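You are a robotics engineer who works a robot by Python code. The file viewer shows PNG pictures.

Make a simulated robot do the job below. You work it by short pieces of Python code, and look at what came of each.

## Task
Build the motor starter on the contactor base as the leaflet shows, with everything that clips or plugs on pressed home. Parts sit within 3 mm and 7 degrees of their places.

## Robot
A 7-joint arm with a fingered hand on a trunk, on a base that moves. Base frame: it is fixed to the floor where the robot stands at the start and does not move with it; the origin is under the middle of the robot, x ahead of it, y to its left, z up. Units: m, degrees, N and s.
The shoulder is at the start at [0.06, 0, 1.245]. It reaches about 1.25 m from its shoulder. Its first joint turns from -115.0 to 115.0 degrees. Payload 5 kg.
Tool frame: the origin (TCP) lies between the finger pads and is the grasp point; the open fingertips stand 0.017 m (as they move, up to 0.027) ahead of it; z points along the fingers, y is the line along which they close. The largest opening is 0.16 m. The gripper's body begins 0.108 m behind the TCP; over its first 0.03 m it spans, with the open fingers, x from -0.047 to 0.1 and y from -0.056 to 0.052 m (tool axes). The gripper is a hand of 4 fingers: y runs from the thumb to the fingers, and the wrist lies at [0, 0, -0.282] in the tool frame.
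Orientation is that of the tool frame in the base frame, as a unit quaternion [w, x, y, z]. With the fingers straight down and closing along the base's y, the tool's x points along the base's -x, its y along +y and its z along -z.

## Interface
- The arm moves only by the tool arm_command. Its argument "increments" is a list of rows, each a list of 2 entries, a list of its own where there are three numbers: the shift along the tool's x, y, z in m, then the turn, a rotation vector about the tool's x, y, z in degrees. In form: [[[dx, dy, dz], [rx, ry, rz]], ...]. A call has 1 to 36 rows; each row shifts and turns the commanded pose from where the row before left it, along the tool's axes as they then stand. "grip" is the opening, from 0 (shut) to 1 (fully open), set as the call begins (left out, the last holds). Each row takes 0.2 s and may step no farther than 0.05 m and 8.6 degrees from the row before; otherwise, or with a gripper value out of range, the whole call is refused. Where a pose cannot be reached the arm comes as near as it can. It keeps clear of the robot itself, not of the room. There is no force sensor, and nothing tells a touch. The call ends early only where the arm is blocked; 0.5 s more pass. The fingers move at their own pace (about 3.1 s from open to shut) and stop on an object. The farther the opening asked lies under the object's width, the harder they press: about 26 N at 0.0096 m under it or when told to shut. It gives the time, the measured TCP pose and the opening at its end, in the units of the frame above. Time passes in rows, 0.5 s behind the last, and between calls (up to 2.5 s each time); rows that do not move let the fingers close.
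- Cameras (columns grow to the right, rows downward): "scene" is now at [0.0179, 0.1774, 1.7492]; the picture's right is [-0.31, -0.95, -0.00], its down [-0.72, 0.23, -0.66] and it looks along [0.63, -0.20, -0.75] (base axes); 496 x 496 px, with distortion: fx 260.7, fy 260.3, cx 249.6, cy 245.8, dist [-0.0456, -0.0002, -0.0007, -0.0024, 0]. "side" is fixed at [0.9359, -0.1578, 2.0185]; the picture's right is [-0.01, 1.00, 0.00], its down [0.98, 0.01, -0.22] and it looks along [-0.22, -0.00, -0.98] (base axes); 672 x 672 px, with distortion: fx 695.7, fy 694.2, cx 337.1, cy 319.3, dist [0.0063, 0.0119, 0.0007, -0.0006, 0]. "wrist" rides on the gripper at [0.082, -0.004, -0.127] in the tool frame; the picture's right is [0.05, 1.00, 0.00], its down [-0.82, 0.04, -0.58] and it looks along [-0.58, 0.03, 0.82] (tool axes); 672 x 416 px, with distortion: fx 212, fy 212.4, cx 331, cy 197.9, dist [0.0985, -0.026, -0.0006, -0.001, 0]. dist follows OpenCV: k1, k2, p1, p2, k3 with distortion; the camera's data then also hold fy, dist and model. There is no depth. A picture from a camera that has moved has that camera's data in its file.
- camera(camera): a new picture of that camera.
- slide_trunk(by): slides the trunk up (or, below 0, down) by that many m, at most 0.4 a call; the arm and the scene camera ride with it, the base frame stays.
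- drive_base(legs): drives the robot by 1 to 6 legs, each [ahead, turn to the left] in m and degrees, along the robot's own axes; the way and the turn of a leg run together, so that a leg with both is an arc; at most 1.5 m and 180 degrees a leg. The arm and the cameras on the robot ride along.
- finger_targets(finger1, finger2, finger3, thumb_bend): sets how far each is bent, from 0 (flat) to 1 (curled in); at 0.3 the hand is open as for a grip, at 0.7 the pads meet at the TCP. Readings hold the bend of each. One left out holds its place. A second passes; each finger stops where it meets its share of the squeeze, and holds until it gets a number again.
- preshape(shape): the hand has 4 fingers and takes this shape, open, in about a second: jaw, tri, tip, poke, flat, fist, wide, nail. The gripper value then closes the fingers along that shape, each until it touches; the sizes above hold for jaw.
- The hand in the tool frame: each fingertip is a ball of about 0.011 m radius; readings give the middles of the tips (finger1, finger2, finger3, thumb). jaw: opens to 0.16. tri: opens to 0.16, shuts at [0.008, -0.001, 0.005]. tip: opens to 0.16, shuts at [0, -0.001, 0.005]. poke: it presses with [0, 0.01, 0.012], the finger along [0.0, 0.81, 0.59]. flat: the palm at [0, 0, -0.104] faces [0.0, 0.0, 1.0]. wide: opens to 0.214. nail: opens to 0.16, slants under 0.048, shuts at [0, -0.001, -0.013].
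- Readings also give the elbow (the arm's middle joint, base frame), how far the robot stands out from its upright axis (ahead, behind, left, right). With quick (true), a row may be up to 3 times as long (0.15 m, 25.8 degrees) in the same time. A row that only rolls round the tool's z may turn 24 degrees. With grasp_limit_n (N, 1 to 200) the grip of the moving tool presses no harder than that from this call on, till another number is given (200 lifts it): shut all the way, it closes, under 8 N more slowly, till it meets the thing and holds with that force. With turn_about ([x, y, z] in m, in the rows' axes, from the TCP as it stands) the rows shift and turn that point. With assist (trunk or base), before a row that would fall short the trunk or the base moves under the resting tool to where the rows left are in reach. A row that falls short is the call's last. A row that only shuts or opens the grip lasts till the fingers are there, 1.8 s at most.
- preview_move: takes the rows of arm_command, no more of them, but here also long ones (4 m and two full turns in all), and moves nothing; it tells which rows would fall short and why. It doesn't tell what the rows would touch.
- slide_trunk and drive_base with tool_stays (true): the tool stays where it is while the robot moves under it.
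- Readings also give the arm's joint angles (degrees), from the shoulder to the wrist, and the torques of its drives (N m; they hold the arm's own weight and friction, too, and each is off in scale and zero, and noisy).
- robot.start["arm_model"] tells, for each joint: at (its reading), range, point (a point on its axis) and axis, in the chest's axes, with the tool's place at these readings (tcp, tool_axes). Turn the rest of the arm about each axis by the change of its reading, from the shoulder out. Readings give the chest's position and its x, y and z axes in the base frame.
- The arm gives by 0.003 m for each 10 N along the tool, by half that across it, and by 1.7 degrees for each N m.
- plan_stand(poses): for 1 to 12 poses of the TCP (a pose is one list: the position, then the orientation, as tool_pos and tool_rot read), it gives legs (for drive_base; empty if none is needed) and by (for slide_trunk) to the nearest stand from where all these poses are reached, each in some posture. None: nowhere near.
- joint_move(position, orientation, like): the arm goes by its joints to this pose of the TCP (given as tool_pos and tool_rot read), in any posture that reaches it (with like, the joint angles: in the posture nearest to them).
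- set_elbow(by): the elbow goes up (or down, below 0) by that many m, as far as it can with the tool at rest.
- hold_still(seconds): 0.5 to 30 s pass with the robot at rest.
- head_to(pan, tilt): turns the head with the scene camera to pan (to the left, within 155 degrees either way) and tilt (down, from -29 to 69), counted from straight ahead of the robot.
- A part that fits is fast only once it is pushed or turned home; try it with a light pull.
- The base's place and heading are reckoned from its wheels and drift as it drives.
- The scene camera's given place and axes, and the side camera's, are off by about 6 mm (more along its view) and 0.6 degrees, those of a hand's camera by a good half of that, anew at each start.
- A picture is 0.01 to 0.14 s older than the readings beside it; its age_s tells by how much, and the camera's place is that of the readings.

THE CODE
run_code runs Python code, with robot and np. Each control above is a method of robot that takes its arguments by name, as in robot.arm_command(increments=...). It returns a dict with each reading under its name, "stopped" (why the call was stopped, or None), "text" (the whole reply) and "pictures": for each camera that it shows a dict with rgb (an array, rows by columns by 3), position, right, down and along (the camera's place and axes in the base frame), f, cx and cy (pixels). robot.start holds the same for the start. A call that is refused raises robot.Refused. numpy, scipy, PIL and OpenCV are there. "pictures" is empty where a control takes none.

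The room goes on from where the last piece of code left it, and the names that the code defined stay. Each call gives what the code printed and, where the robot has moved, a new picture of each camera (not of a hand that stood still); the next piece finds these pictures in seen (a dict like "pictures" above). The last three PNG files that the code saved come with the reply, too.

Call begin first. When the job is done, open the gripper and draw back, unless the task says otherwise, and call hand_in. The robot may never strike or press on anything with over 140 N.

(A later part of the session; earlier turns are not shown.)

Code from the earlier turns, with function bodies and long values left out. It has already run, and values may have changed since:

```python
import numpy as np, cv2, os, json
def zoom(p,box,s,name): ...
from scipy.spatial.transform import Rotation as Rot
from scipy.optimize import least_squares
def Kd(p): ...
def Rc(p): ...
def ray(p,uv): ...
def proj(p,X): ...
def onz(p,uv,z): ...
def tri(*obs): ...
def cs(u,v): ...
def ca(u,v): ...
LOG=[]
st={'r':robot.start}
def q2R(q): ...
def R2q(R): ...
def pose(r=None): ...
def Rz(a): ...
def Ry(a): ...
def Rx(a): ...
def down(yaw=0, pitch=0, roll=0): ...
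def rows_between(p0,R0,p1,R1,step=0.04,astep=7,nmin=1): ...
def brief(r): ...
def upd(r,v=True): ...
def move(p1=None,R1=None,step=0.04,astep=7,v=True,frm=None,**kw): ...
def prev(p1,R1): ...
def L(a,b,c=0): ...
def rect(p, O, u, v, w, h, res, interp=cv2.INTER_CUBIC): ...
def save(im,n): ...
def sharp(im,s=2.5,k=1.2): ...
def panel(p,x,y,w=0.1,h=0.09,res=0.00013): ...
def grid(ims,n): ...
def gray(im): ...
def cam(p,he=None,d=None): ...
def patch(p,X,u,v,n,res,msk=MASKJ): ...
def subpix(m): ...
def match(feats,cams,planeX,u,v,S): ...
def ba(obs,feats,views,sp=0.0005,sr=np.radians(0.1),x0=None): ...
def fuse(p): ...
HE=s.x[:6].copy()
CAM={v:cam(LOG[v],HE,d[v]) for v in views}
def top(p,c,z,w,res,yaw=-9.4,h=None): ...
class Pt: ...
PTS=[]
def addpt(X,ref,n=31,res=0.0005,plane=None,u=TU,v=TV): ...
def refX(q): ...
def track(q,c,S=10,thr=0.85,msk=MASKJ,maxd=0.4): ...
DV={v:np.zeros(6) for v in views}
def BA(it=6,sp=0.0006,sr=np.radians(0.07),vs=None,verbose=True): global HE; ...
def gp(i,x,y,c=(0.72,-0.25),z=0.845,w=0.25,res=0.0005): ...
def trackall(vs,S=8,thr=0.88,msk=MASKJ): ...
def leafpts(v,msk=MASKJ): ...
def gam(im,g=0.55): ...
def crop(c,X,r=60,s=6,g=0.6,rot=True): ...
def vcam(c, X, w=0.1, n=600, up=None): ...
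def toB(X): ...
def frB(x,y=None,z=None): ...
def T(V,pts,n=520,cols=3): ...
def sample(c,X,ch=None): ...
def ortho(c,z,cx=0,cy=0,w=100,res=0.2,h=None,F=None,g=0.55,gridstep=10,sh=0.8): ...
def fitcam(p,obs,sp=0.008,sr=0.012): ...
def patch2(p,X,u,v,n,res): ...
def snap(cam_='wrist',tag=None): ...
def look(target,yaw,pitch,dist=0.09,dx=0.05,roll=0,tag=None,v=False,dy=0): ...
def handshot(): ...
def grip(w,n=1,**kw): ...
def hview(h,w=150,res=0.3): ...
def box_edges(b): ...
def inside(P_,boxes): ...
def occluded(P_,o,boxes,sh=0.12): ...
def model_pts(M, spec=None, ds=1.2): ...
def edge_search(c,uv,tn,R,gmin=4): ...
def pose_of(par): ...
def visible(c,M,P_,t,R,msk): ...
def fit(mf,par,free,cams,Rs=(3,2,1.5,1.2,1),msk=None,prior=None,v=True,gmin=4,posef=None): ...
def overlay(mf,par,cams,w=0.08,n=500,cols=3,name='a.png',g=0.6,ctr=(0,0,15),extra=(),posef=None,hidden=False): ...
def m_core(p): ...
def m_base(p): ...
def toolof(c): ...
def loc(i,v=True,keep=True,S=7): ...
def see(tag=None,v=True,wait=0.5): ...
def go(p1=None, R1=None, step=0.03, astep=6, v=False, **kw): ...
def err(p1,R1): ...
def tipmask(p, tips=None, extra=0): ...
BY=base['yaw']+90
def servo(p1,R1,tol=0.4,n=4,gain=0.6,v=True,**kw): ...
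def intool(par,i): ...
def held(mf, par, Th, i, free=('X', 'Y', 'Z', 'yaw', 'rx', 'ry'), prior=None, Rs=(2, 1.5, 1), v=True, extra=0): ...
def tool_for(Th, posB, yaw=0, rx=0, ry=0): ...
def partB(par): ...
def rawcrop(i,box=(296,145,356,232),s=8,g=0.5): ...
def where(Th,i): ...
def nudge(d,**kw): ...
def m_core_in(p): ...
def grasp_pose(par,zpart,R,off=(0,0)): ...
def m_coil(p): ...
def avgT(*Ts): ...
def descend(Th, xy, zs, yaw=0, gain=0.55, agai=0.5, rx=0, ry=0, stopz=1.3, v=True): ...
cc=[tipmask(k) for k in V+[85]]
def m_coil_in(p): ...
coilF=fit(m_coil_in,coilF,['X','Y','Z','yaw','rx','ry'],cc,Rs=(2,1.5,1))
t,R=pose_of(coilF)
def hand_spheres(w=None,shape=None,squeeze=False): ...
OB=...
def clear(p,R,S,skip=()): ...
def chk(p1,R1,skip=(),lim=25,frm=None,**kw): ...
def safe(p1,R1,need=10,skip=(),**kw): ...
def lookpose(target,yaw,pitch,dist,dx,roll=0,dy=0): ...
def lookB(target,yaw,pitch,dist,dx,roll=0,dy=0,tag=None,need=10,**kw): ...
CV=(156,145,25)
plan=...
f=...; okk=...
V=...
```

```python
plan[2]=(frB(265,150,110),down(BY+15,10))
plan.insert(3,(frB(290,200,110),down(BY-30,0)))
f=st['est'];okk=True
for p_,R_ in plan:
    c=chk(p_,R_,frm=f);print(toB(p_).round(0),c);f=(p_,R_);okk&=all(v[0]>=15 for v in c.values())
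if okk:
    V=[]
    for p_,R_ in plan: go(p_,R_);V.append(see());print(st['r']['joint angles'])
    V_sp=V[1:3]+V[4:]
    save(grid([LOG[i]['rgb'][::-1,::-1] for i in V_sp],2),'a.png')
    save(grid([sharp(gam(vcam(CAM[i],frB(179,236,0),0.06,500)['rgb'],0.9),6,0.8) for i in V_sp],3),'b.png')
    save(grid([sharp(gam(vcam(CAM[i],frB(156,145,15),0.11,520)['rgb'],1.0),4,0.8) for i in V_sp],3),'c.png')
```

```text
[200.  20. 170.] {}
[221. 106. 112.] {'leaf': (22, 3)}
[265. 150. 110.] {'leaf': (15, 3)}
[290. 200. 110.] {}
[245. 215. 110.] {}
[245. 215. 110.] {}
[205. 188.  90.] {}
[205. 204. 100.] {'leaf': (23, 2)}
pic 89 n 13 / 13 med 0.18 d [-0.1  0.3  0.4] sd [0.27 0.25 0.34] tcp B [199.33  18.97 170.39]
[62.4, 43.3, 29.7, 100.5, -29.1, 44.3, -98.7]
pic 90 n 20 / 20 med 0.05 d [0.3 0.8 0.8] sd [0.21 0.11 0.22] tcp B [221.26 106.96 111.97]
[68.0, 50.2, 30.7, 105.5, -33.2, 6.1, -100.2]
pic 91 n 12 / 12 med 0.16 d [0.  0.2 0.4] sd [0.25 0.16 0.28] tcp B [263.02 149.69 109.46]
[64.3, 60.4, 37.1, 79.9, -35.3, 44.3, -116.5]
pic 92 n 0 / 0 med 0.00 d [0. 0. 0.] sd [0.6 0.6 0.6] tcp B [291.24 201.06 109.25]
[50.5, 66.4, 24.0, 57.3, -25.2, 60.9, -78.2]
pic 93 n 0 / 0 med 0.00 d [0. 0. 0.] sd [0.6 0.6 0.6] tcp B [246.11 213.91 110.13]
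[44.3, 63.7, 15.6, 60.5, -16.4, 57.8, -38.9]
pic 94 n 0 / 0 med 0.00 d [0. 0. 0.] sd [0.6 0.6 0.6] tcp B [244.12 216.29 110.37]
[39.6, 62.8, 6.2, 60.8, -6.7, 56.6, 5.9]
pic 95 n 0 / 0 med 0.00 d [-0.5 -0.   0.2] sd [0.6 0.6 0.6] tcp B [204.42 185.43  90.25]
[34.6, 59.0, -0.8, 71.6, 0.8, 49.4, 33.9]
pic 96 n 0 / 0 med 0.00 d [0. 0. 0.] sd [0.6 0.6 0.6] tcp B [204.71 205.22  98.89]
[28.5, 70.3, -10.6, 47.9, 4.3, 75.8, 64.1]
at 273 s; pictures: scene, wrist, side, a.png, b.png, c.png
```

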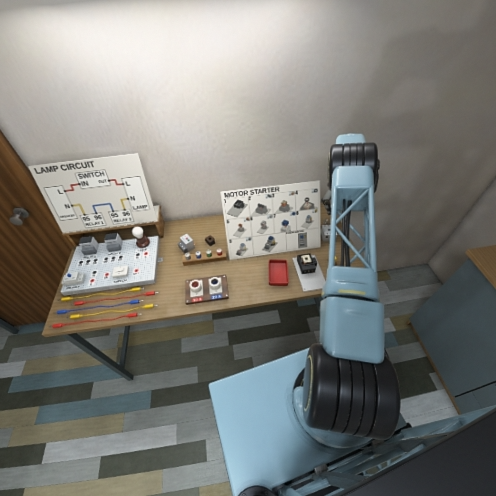

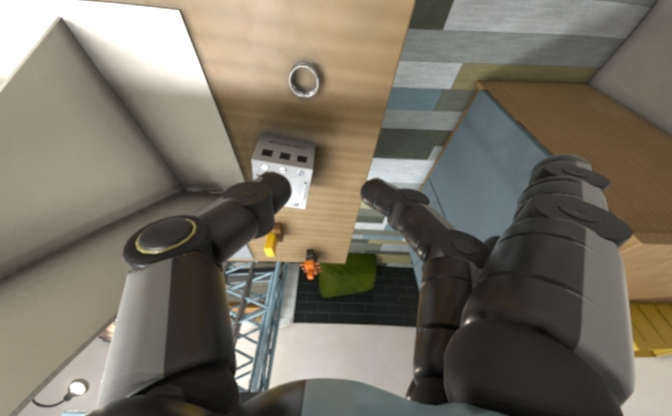

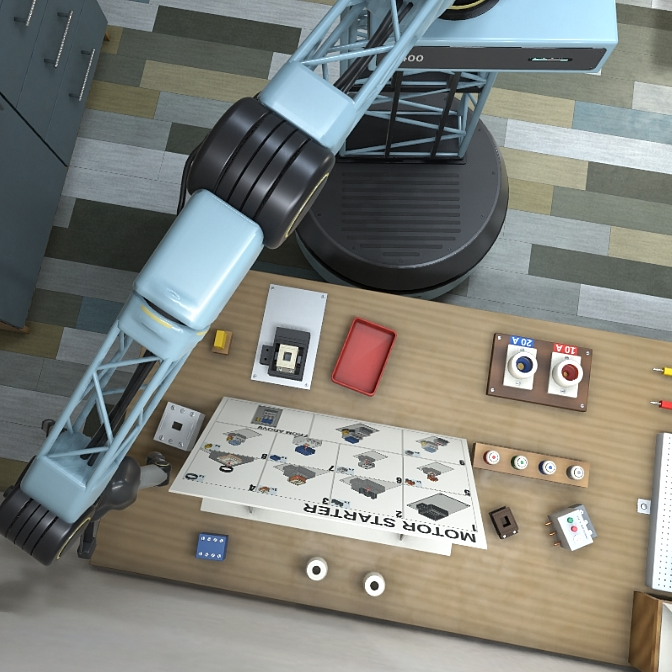

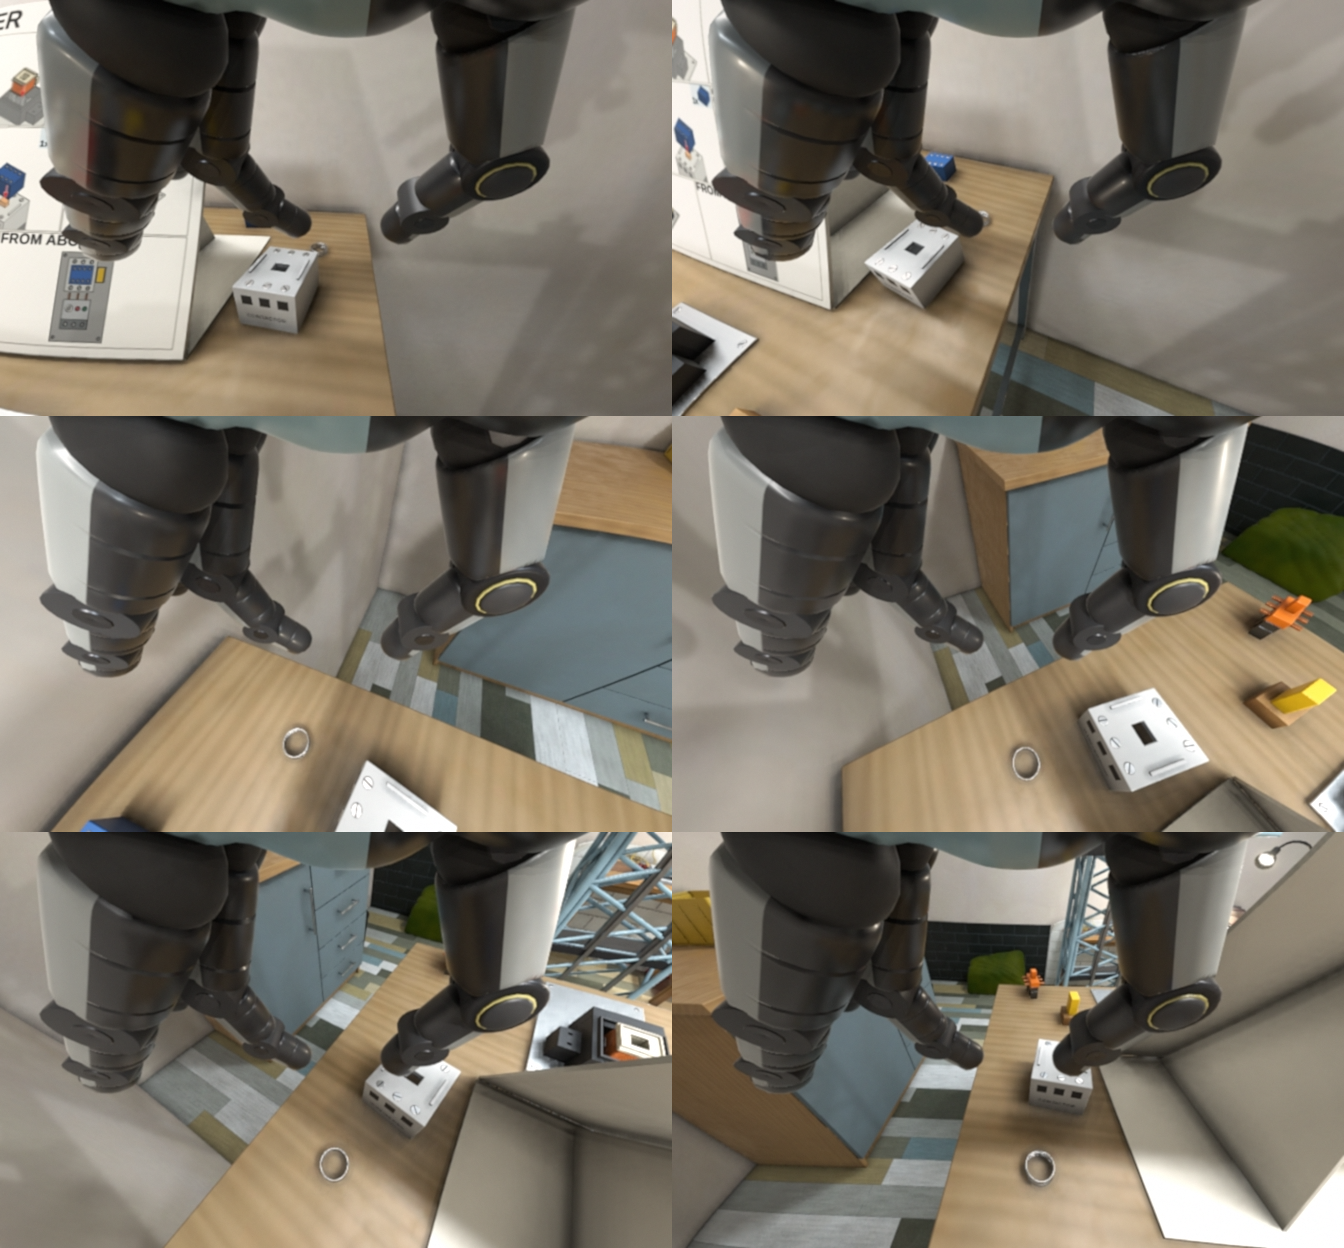

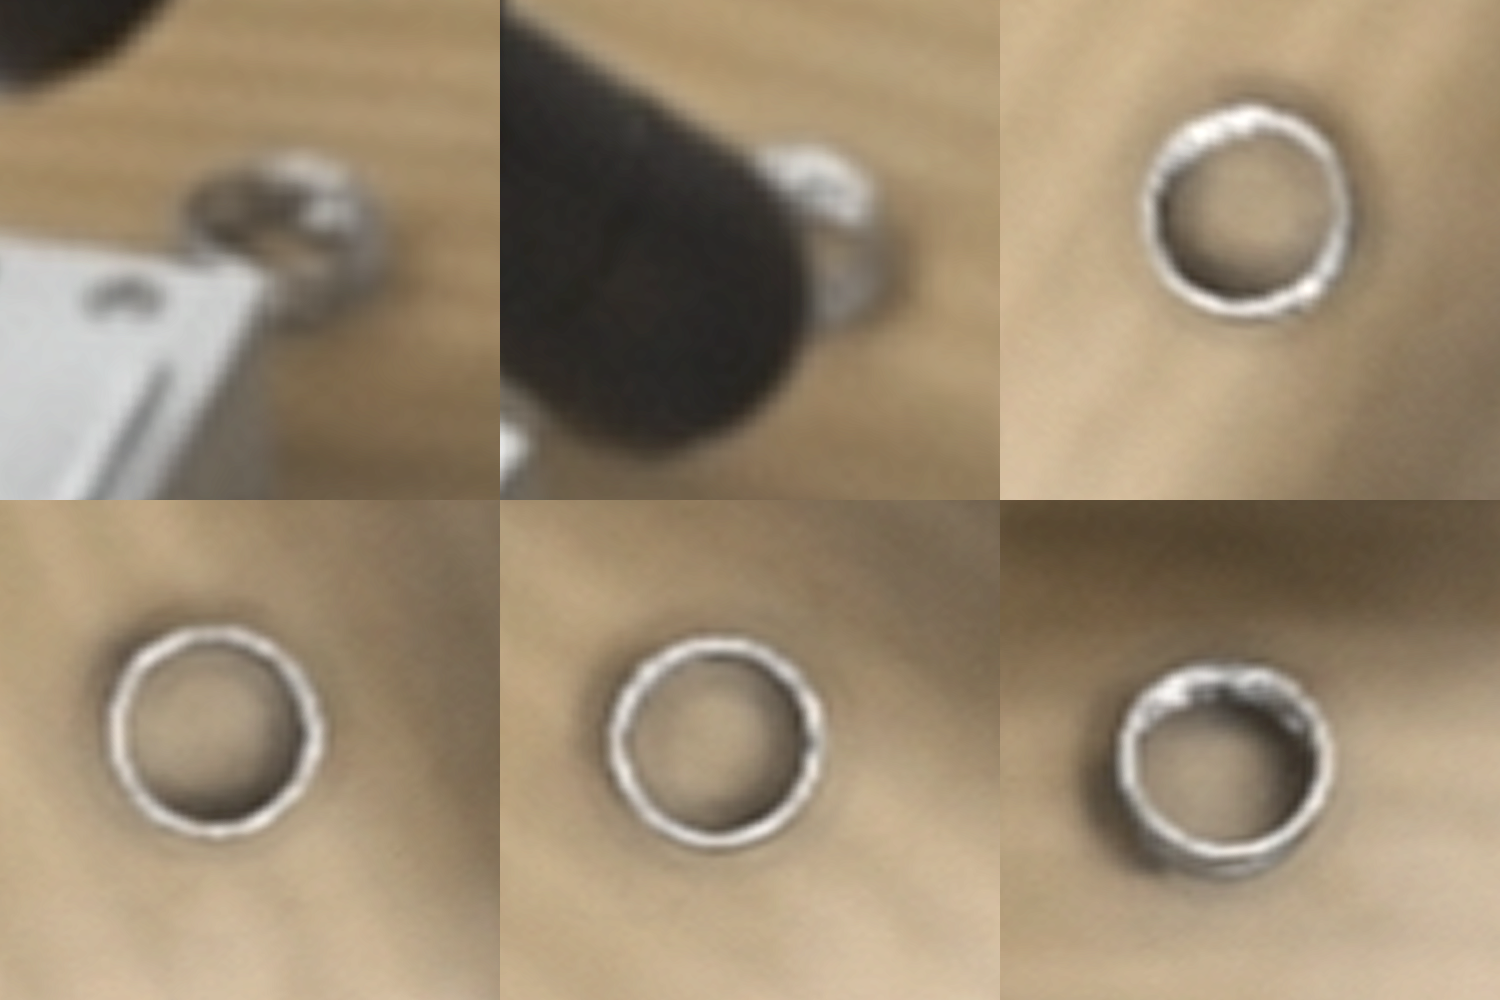

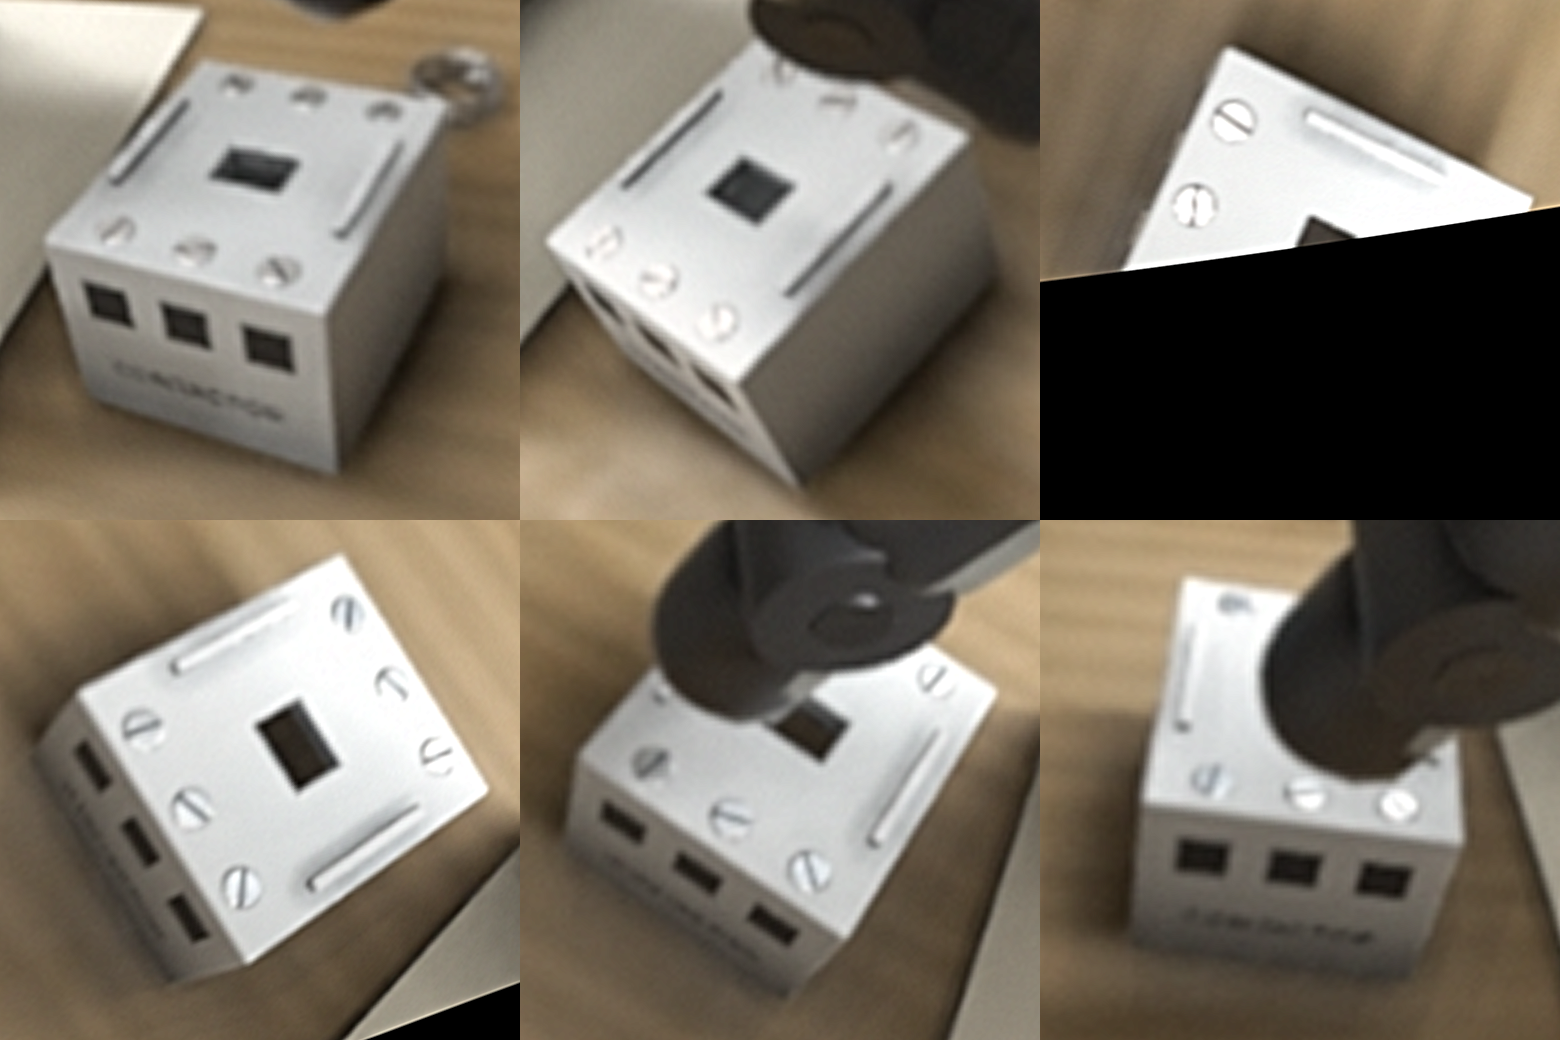

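```python
def m_cover(p):
    a,b,h,hx,hy=p['a'],p['b'],p['h'],p['hx'],p['hy']
    def ring(a,b,hx,hy,z0,z1): return [(-a,-hx,-b,b,z0,z1),(hx,a,-b,b,z0,z1),(-a,a,-b,-hy,z0,z1),(-a,a,hy,b,z0,z1)]
    sg=[]
    for s in(-1,1):
        for k in(-1,0,1):
            x0,x1,z0,z1=k*p['wp']-p['ww'],k*p['wp']+p['ww'],p['w0'],p['w1']
            sg+=[((x0,s*b,z0),(x1,s*b,z0)),((x0,s*b,z1),(x1,s*b,z1)),((x0,s*b,z0),(x0,s*b,z1)),((x1,s*b,z0),(x1,s*b,z1))]
        sg+=[((-hx,s*hy,h),(hx,s*hy,h)),((s*hx,-hy,h),(s*hx,hy,h))]
    return dict(boxes=[(-a,a,-b,b,0,h)],segs=sg)
Xc=frB(156,145,0)*1000
cover=dict(X=Xc[0],Y=Xc[1],Z=821.3,yaw=BY-90-9,rx=0,ry=0,a=28.5,b=32.5,h=40,hx=7,hy=5.5,wp=16.5,ww=4.5,w0=27,w1=35.5)
cc=[tipmask(k) for k in (90,91,93,94,95,96)]
cover=fit(m_cover,cover,['X','Y','yaw','h'],cc,Rs=(6,5,4,3))
cover=fit(m_cover,cover,['X','Y','yaw','a','b','h','hx','hy','wp','ww','w0','w1'],cc,Rs=(3,2,1.5))
def refine_view(i,models,sp=0.6,sr=0.07,Rs=(2,1.5,1),gmin=4):
    # adjust one view's pose on the edges of known models
    p=LOG[i];msk=CAM[i].get('mask')
    for R_ in Rs:
        c=CAM[i];data=[]
        for mf,par in models:
            M=mf(par);P_,D,_=model_pts(M);t,R=pose_of(par);ok,uv,W=visible(c,M,P_,t,R,None)
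            if not ok.any(): continue
            tn=proj(c,W[ok]+D[ok]@R.T*1e-4)-uv[ok];l_=np.linalg.norm(tn,axis=1);m,nn,w=edge_search(c,uv[ok],tn/l_[:,None],R_,gmin);data.append((W[ok],m,nn,w*(l_>0.25*np.nanmax(l_))))
        W,m,nn,w=[np.concatenate([d[k] for d in data]) for k in range(4)]
        ob=[(q.X,q.obs[i][0]) for q in PTS if i in q.obs]
        def f(d):
            c=cam(p,HE,d);a=np.sum((proj(c,W)-m)*nn,1);r=[np.sign(a)*np.sqrt(w*np.log1p((a/0.4)**2))*0.4/1.0,d[:3]*1000/sp,np.degrees(d[3:])/sr]
            if ob: r.append(((proj(c,np.array([o[0] for o in ob]))-np.array([o[1] for o in ob]))/0.25).ravel())
            return np.concatenate(r)
        DV[i]=least_squares(f,DV[i],x_scale=0.001).x;CAM[i]=cam(p,HE,DV[i])
        if msk is not None: CAM[i]['mask']=msk
    return DV[i]
for it in range(2):
    for k in (93,94,95,96): print(k,(refine_view(k,[(m_cover,cover)])[:3]*1000).round(2))
    cc=[CAM[k] for k in (90,91,93,94,95,96)]
    cover=fit(m_cover,cover,['X','Y','yaw','a','b','h','hx','hy','wp','ww','w0','w1'],cc,Rs=(1.5,1))
partB(cover)
def m_spring(p):
    return dict(boxes=[],circles=[((0,0,p['h']),p['ro'],(1,0,0),(0,1,0)),((0,0,p['h']),p['ri'],(1,0,0),(0,1,0))])
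Xs=frB(182,238,0)*1000
spr=dict(X=Xs[0],Y=Xs[1],Z=821.3,yaw=0,h=10,ro=12.7,ri=10.5)
cs2=[CAM[k] for k in (93,94,95,96)]
def m_sp1(p): return dict(boxes=[],circles=[((0,0,p['h']),p['ro'],(1,0,0),(0,1,0))],segs=[((0,0,-50),(0,0,-49))])
VCs=[vcam(CAM[i],frB(179,236,0),0.06,500) for i in (93,94,95,96)]
X,e=tri(*zip(VCs,[np.array(a) for a in [(247,211),(216,232),(216,243),(226,262)]]));print(toB(X),X,e)
_=overlay(m_cover,cover,cc,w=0.11,n=520,g=1,ctr=(0,0,20))
```

```text
X=879.34(0.02) Y=-420.55(0.02) yaw=-108.09(0.04) h=44.05(0.04)
  res [(474, 0.41), (425, 0.53), (153, 1.27), (318, 0.9), (279, 0.43), (286, 0.63)]
X=879.35(0.02) Y=-420.70(0.02) yaw=-108.11(0.04) a=28.87(0.02) b=33.10(0.03) h=44.40(0.05) hx=7.62(0.07) hy=5.48(0.09) wp=16.96(0.06) ww=4.77(0.05) w0=26.71(0.12) w1=36.07(0.12)
  res [(490, 0.19), (438, 0.39), (128, 0.5), (332, 0.76), (286, 0.3), (299, 0.24)]
93 [ 0.2   0.27 -0.06]
94 [-0.51  0.37  0.35]
95 [-0.05 -0.15 -0.08]
96 [-0.28  0.03  0.17]
X=879.36(0.02) Y=-420.64(0.02) yaw=-108.14(0.04) a=28.89(0.02) b=33.07(0.02) h=44.41(0.04) hx=7.53(0.07) hy=5.65(0.07) wp=16.99(0.07) ww=4.73(0.06) w0=26.90(0.11) w1=36.08(0.11)
  res [(482, 0.16), (426, 0.36), (126, 0.2), (323, 0.11), (278, 0.1), (295, 0.14)]
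93 [ 0.18  0.32 -0.03]
94 [-0.51  0.44  0.36]
95 [-0.04 -0.1  -0.02]
96 [-0.28  0.07  0.21]
X=879.37(0.02) Y=-420.60(0.02) yaw=-108.14(0.04) a=28.90(0.02) b=33.05(0.02) h=44.41(0.04) hx=7.54(0.06) hy=5.64(0.07) wp=16.99(0.07) ww=4.74(0.05) w0=26.91(0.11) w1=36.08(0.11)
  res [(481, 0.15), (424, 0.34), (126, 0.2), (323, 0.09), (277, 0.11), (298, 0.13)]
  part in B [157.39 145.31  -5.3 ] yaw,rx,ry [-9.03  0.    0.  ]
[182.5572 238.2094   1.9883] [ 0.9671 -0.4602  0.8286] [array([-1.7,  1.5]), array([ 3.6, -0.7]), array([-1.9,  3.7]), array([-3.7, -1.4])]
at 273 s; pictures: a.png
```

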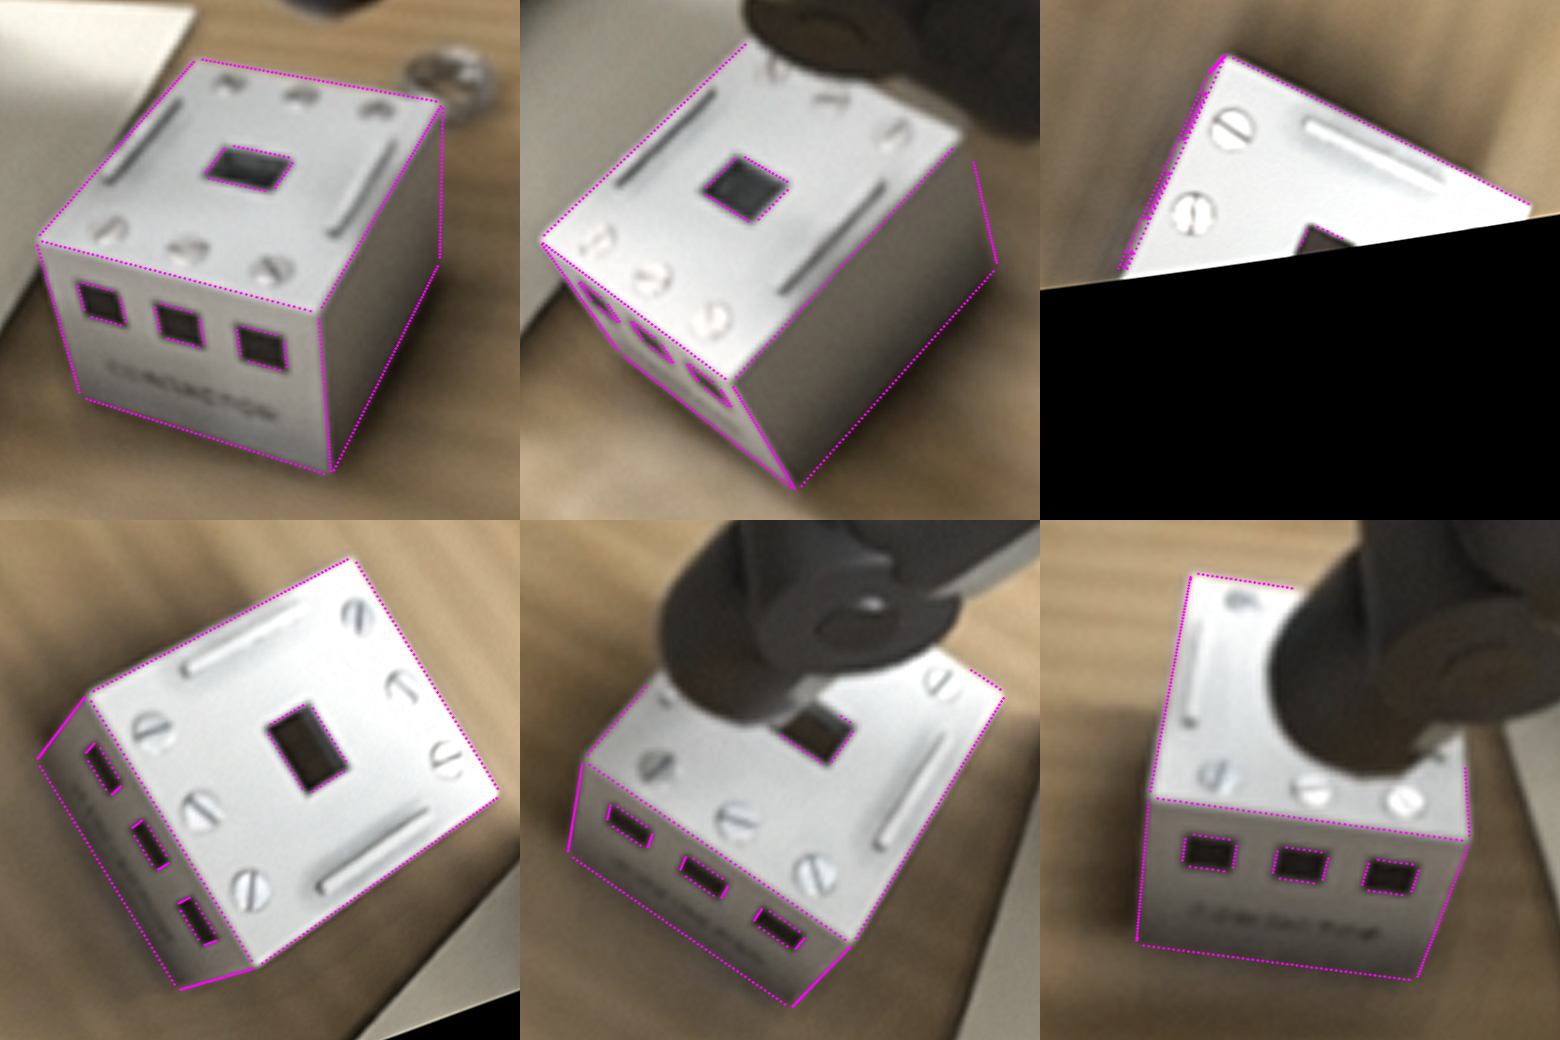

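```python
OB['cover']=((157.4,145.3,17),(29,33,23.5),-9)
def ridge_circle(c,X,r=11.7,rng=2.5):
    # fit the bright top turn of the spring in the plane z=X[2]
    X=np.array(X,float)
    for it in range(4):
        a=np.linspace(0,2*np.pi,48,endpoint=False);d=np.c_[np.cos(a),np.sin(a),0*a];s=np.arange(-rng,rng+.01,0.1)
        I=sample(c,X+d[:,None]*(r+s)[None,:,None]/1000,ch=lambda im:im[...,2].astype(np.float32))
        I=cv2.GaussianBlur(I,(0,0),sigmaX=3,sigmaY=0.5);j=I.argmax(1);ok=(j>0)&(j<len(s)-1)
        if 'mask' in c:
            uv=proj(c,X+d*r/1000).astype(int);ok&=c['mask'][uv[:,1],uv[:,0]]>0
        s_=least_squares(lambda x:(x[0]*d[:,0]+x[1]*d[:,1]+x[2]-s[j])[ok],[0,0,0],loss='cauchy',f_scale=0.2)
        X=X+np.array([s_.x[0],s_.x[1],0])/1000;r+=s_.x[2]
    return X,r
ob=[]
for k in (93,94,95,96):
    X,r=ridge_circle(CAM[k],frB(182.5,238.2,3));print(k,toB(X).round(2),round(r,2));ob.append((CAM[k],proj(CAM[k],X)))
X,e=tri(*ob);print(toB(X),e);XS=X
st['est']=toolof(CAM[96])
Rg=down(BY-150)
safe(frB(200,225,70),Rg);grip(0.038,6,grasp_limit_n=4)
pg=np.r_[XS[:2],0.8213+0.0166+0.0005]
print(chk(pg,Rg,squeeze=True))
safe(pg+[0,0,0.018],Rg,step=0.015);i=see();tipmask(i);print(refine_view(i,[(m_cover,cover)])[:3]*1000);st['est']=toolof(CAM[i]);err(pg,Rg)
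X,r=ridge_circle(CAM[i],XS);print(toB(X),r);ob.append((CAM[i],proj(CAM[i],X)));X,e=tri(*ob);print(toB(X),e)
save(sharp(gam(vcam(CAM[i],X,0.09,800)['rgb'],0.8),6,0.6),'a.png')
```

```text
93 [182.02 238.4    3.  ] 11.69
94 [182.34 238.09   3.  ] 11.77
95 [182.41 238.02   3.  ] 11.7
96 [181.93 237.82   3.  ] 11.65
[182.1511 238.169    4.0269] [array([-0.1,  0.2]), array([-0.1, -0.2]), array([-0.1, -0.2]), array([0.1, 0.1])]
w 0.0366 [[0.0297, 0.1229, -0.0131], [0.0005, 0.0286, 0.0061], [-0.0298, 0.1221, -0.0124], [-0.0005, -0.0326, 0.0039]] None
{'leaf': (19, 6), 'table': (0, 1), 'cover': (14, 2)}
pic 97 n 0 / 0 med 0.00 d [0. 0. 0.] sd [0.6 0.6 0.6] tcp B [183.66 238.9   28.92]
[0.1477 0.2621 0.0134]
   err B mm [ 1.23  0.83 17.13] deg [-0.25  0.03 -0.05]
[181.8241 238.5249   4.0269] 11.335762022243314
[182.1229 238.1659   3.6164] [array([-0.2,  0.1]), array([-0.1, -0.2]), array([-0.2, -0.3]), array([ 0.1, -0.1]), array([0.1, 0.3])]
at 278 s; pictures: scene, wrist, side, a.png
```

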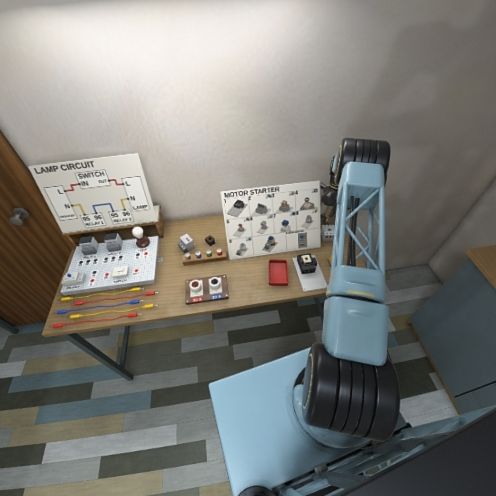

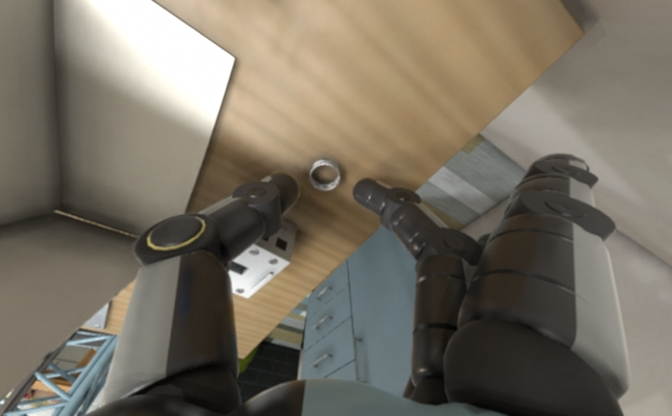

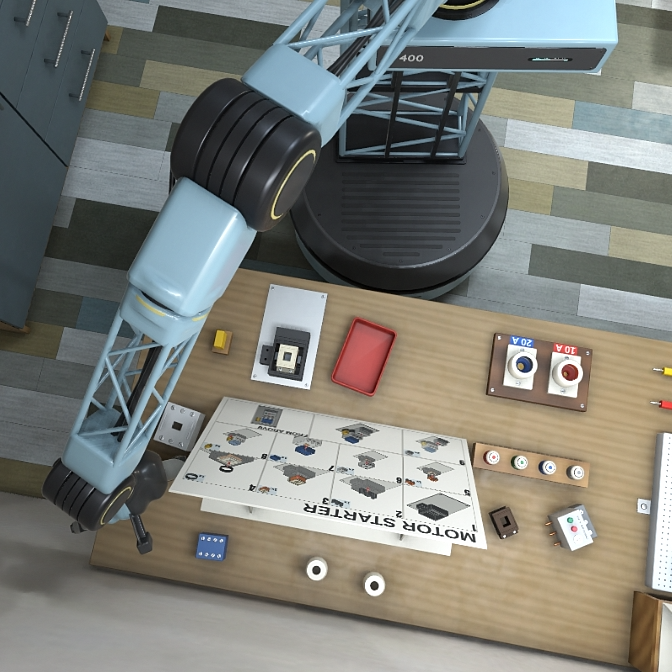

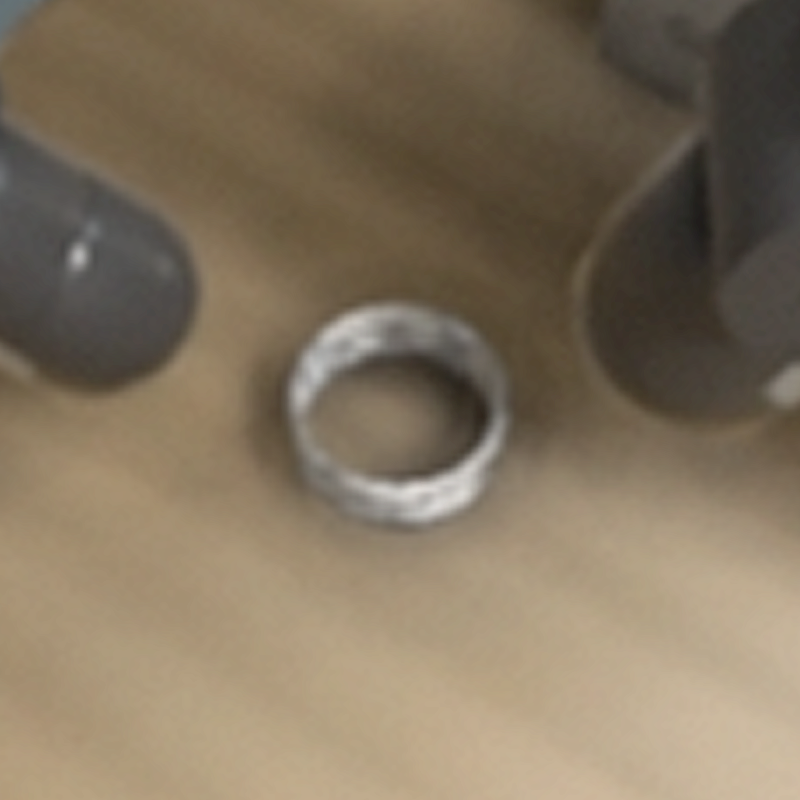

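```python
def see2(models,v=True):
    i=see(v=False);tipmask(i);refine_view(i,models);st['est']=toolof(CAM[i])
    if v: print('pic',i,'tcp B',toB(st['est'][0]).round(2),'d',(DV[i][:3]*1000).round(1))
    return i
XS=frB(182.15,238.17,4.0)
pg=np.r_[XS[:2],0.8213+0.0175]
go(pg+[0,0,0.005],Rg,step=0.005);i=see2([(m_cover,cover)]);err(pg,Rg)
p,R=st['est'];e=pg-p;go(p+e*[0.6,0.6,1],R,step=0.003);i=see2([(m_cover,cover)]);err(pg,Rg)
X,r=ridge_circle(CAM[i],XS,rng=1.5);tp,tR=st['est'];print(toB(X),r,'in tool',tR.T@(X-tp)*1000,st['r']['fingertips'])
save(sharp(gam(vcam(CAM[i],X,0.09,800)['rgb'],0.8),6,0.6),'a.png')
```

```text
pic 98 tcp B [181.37 237.82  17.88] d [ 0.3 -0.1 -0.1]
   err B mm [-0.78 -0.35  5.68] deg [-0.24  0.01 -0.08]
pic 99 tcp B [183.03 237.87  12.21] d [-0.2  0.7  0.8]
   err B mm [ 0.88 -0.3   0.01] deg [-0.3   0.01 -0.05]
[181.6406 238.2889   4.    ] 11.320658596051763 in tool [ 1.0959 -0.967   8.2035] [[0.0297, 0.1229, -0.0131], [0.0005, 0.0286, 0.0061], [-0.0298, 0.1221, -0.0124], [-0.0005, -0.0326, 0.0039]]
at 281 s; pictures: scene, wrist, side, a.png
```

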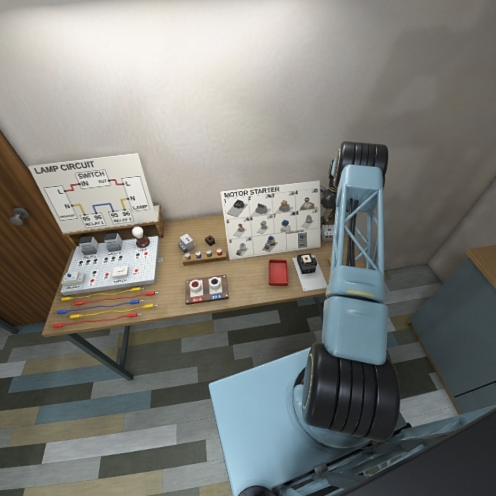

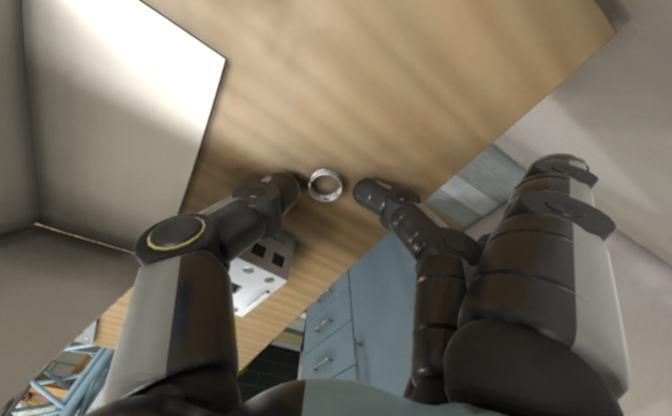

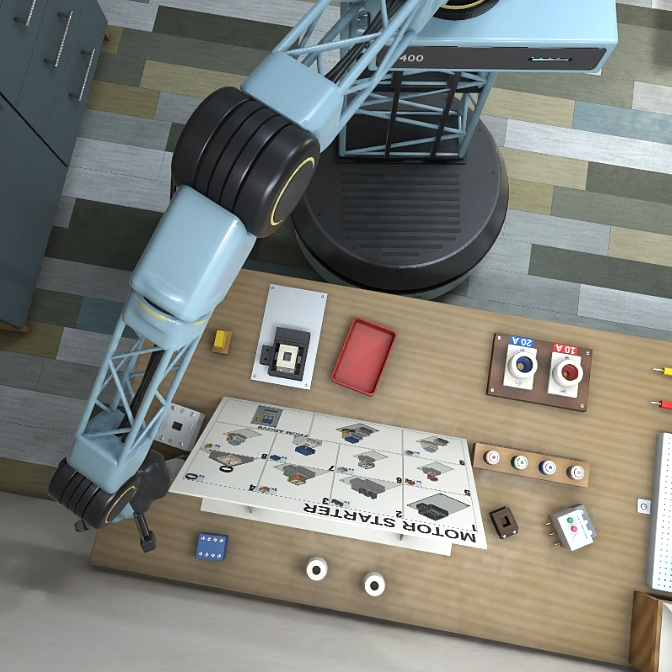

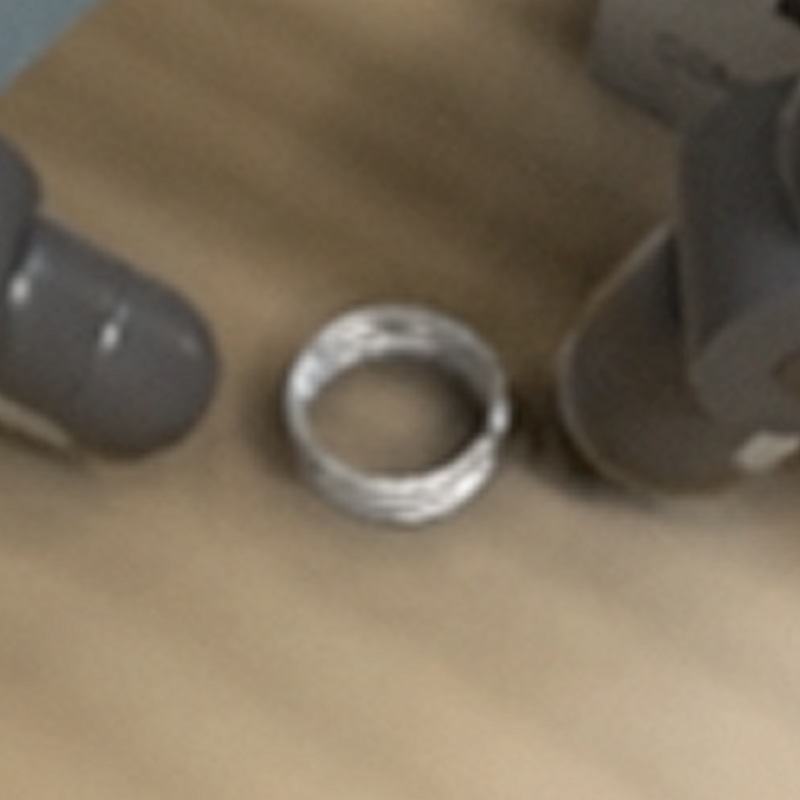

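```python
p,R=st['est'];go(p+R@np.array([0.0006,-0.0006,0.0008]),R);i=see2([(m_cover,cover)]);err(pg,Rg)
X,r=ridge_circle(CAM[i],XS,rng=1.5);tp,tR=st['est'];print('in tool',tR.T@(X-tp)*1000)
grip(0.015,10,grasp_limit_n=4);i1=see2([(m_cover,cover)])
nudge([0,0,8],step=0.004);i2=see2([(m_cover,cover)]);print(st['r']['gripper_width'],st['r']['fingertips'])
save(grid([rawcrop(k,(285,150,365,220),6,0.8) for k in (i,i1,i2)],3),'a.png')
```

```text
pic 100 tcp B [181.43 238.23  12.69] d [ 0.1  0.  -0. ]
   err B mm [-0.72  0.06  0.49] deg [-0.26 -0.05 -0.15]
in tool [0.3556 0.5122 8.6878]
w 0.0218 [[0.0299, 0.1145, -0.0062], [-0.0002, 0.02, 0.0062], [-0.0304, 0.1138, -0.0058], [-0.0006, -0.0232, 0.0045]] None
pic 101 tcp B [180.99 237.17  11.79] d [ 0.4  0.2 -0.3]
pic 102 tcp B [181.14 237.51  18.72] d [ 0.2  0.1 -0. ]
0.0146 [[0.0301, 0.123, -0.0124], [0.0005, 0.0176, 0.0056], [-0.0303, 0.1205, -0.0106], [0.0002, -0.0203, 0.0039]]
at 286 s; pictures: scene, wrist, side, a.png
```

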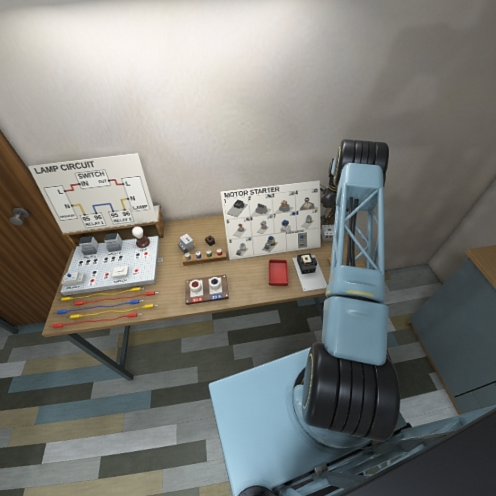

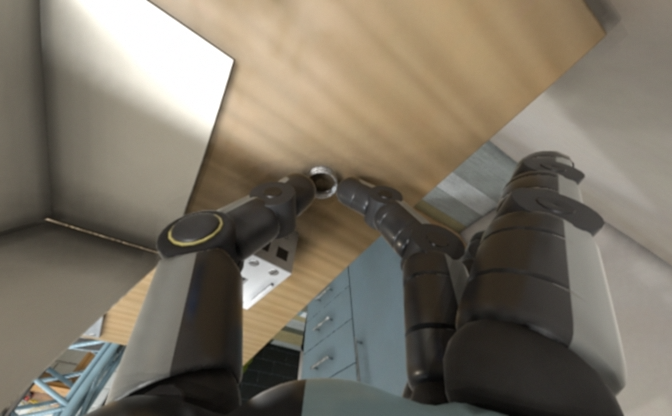

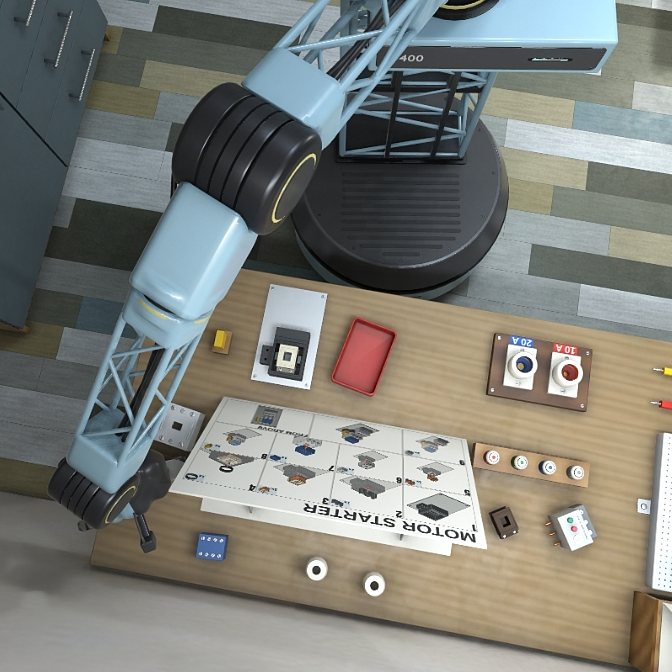

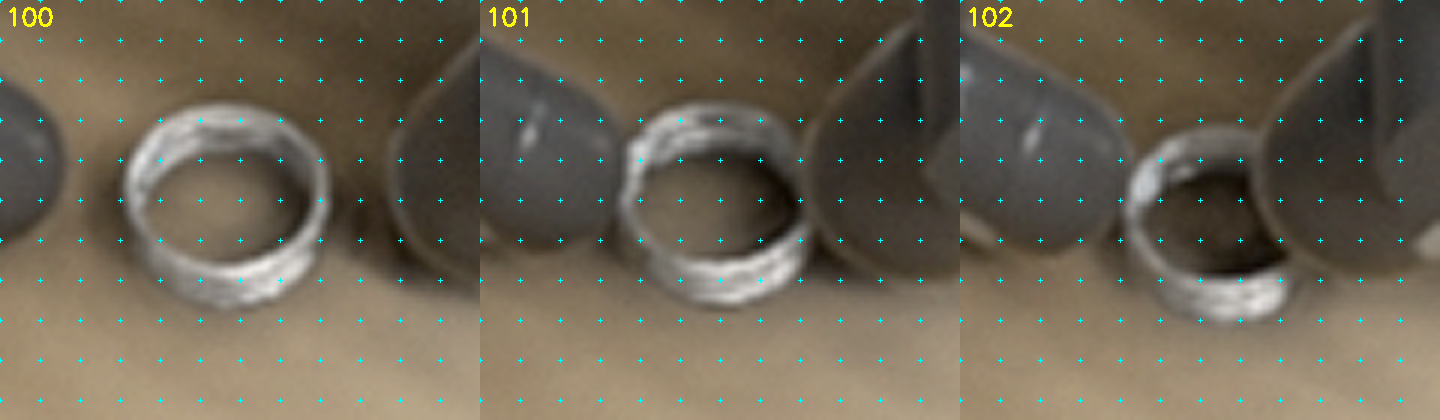

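```python
nudge([0,0,25],step=0.01)
safe(frB(260,235,110),down(BY-160))
print(chk(*st['est'],w=0.16,shape='jaw'))
upd(robot.preshape(shape='nail'),False);grip(0.036,10)
Rg=down(BY-160)
safe(frB(200,225,70),Rg);i=see2([(m_cover,cover)])
X,r=ridge_circle(CAM[i],XS);print(toB(X),r);XS=X
pg=np.r_[XS[:2],0.8213-0.0005]
print(chk(pg,Rg,squeeze=True))
safe(pg+[0,0,0.016],Rg,step=0.015);i=see2([(m_cover,cover)]);err(pg,Rg)
X,r=ridge_circle(CAM[i],XS,rng=1.5);tp,tR=st['est'];print(toB(X),r,'in tool',tR.T@(X-tp)*1000)
save(sharp(gam(vcam(CAM[i],X,0.09,800)['rgb'],0.8),6,0.6),'a.png')
```

```text
{}
w 0.0362 [[0.0299, 0.1225, -0.013], [0.0008, 0.0282, -0.0116], [-0.0302, 0.1252, -0.0152], [0.0004, -0.0314, -0.0139]] None
pic 103 tcp B [201.79 225.35  70.58] d [ 0.6  0.3 -0.4]
[178.3516 234.7247   4.    ] 11.535038967864713
{'leaf': (9, 6), 'table': (0, 2), 'cover': (15, 2), 'foot': (18, 2)}
pic 104 tcp B [177.64 236.03   9.83] d [0.2 0.2 0. ]
   err B mm [-0.71  1.31 15.63] deg [ 0.13 -0.1   0.2 ]
[178.0865 235.2998   4.    ] 11.328029553137876 in tool [-0.8515  0.1492  5.8305]
at 298 s; pictures: scene, wrist, side, a.png
```

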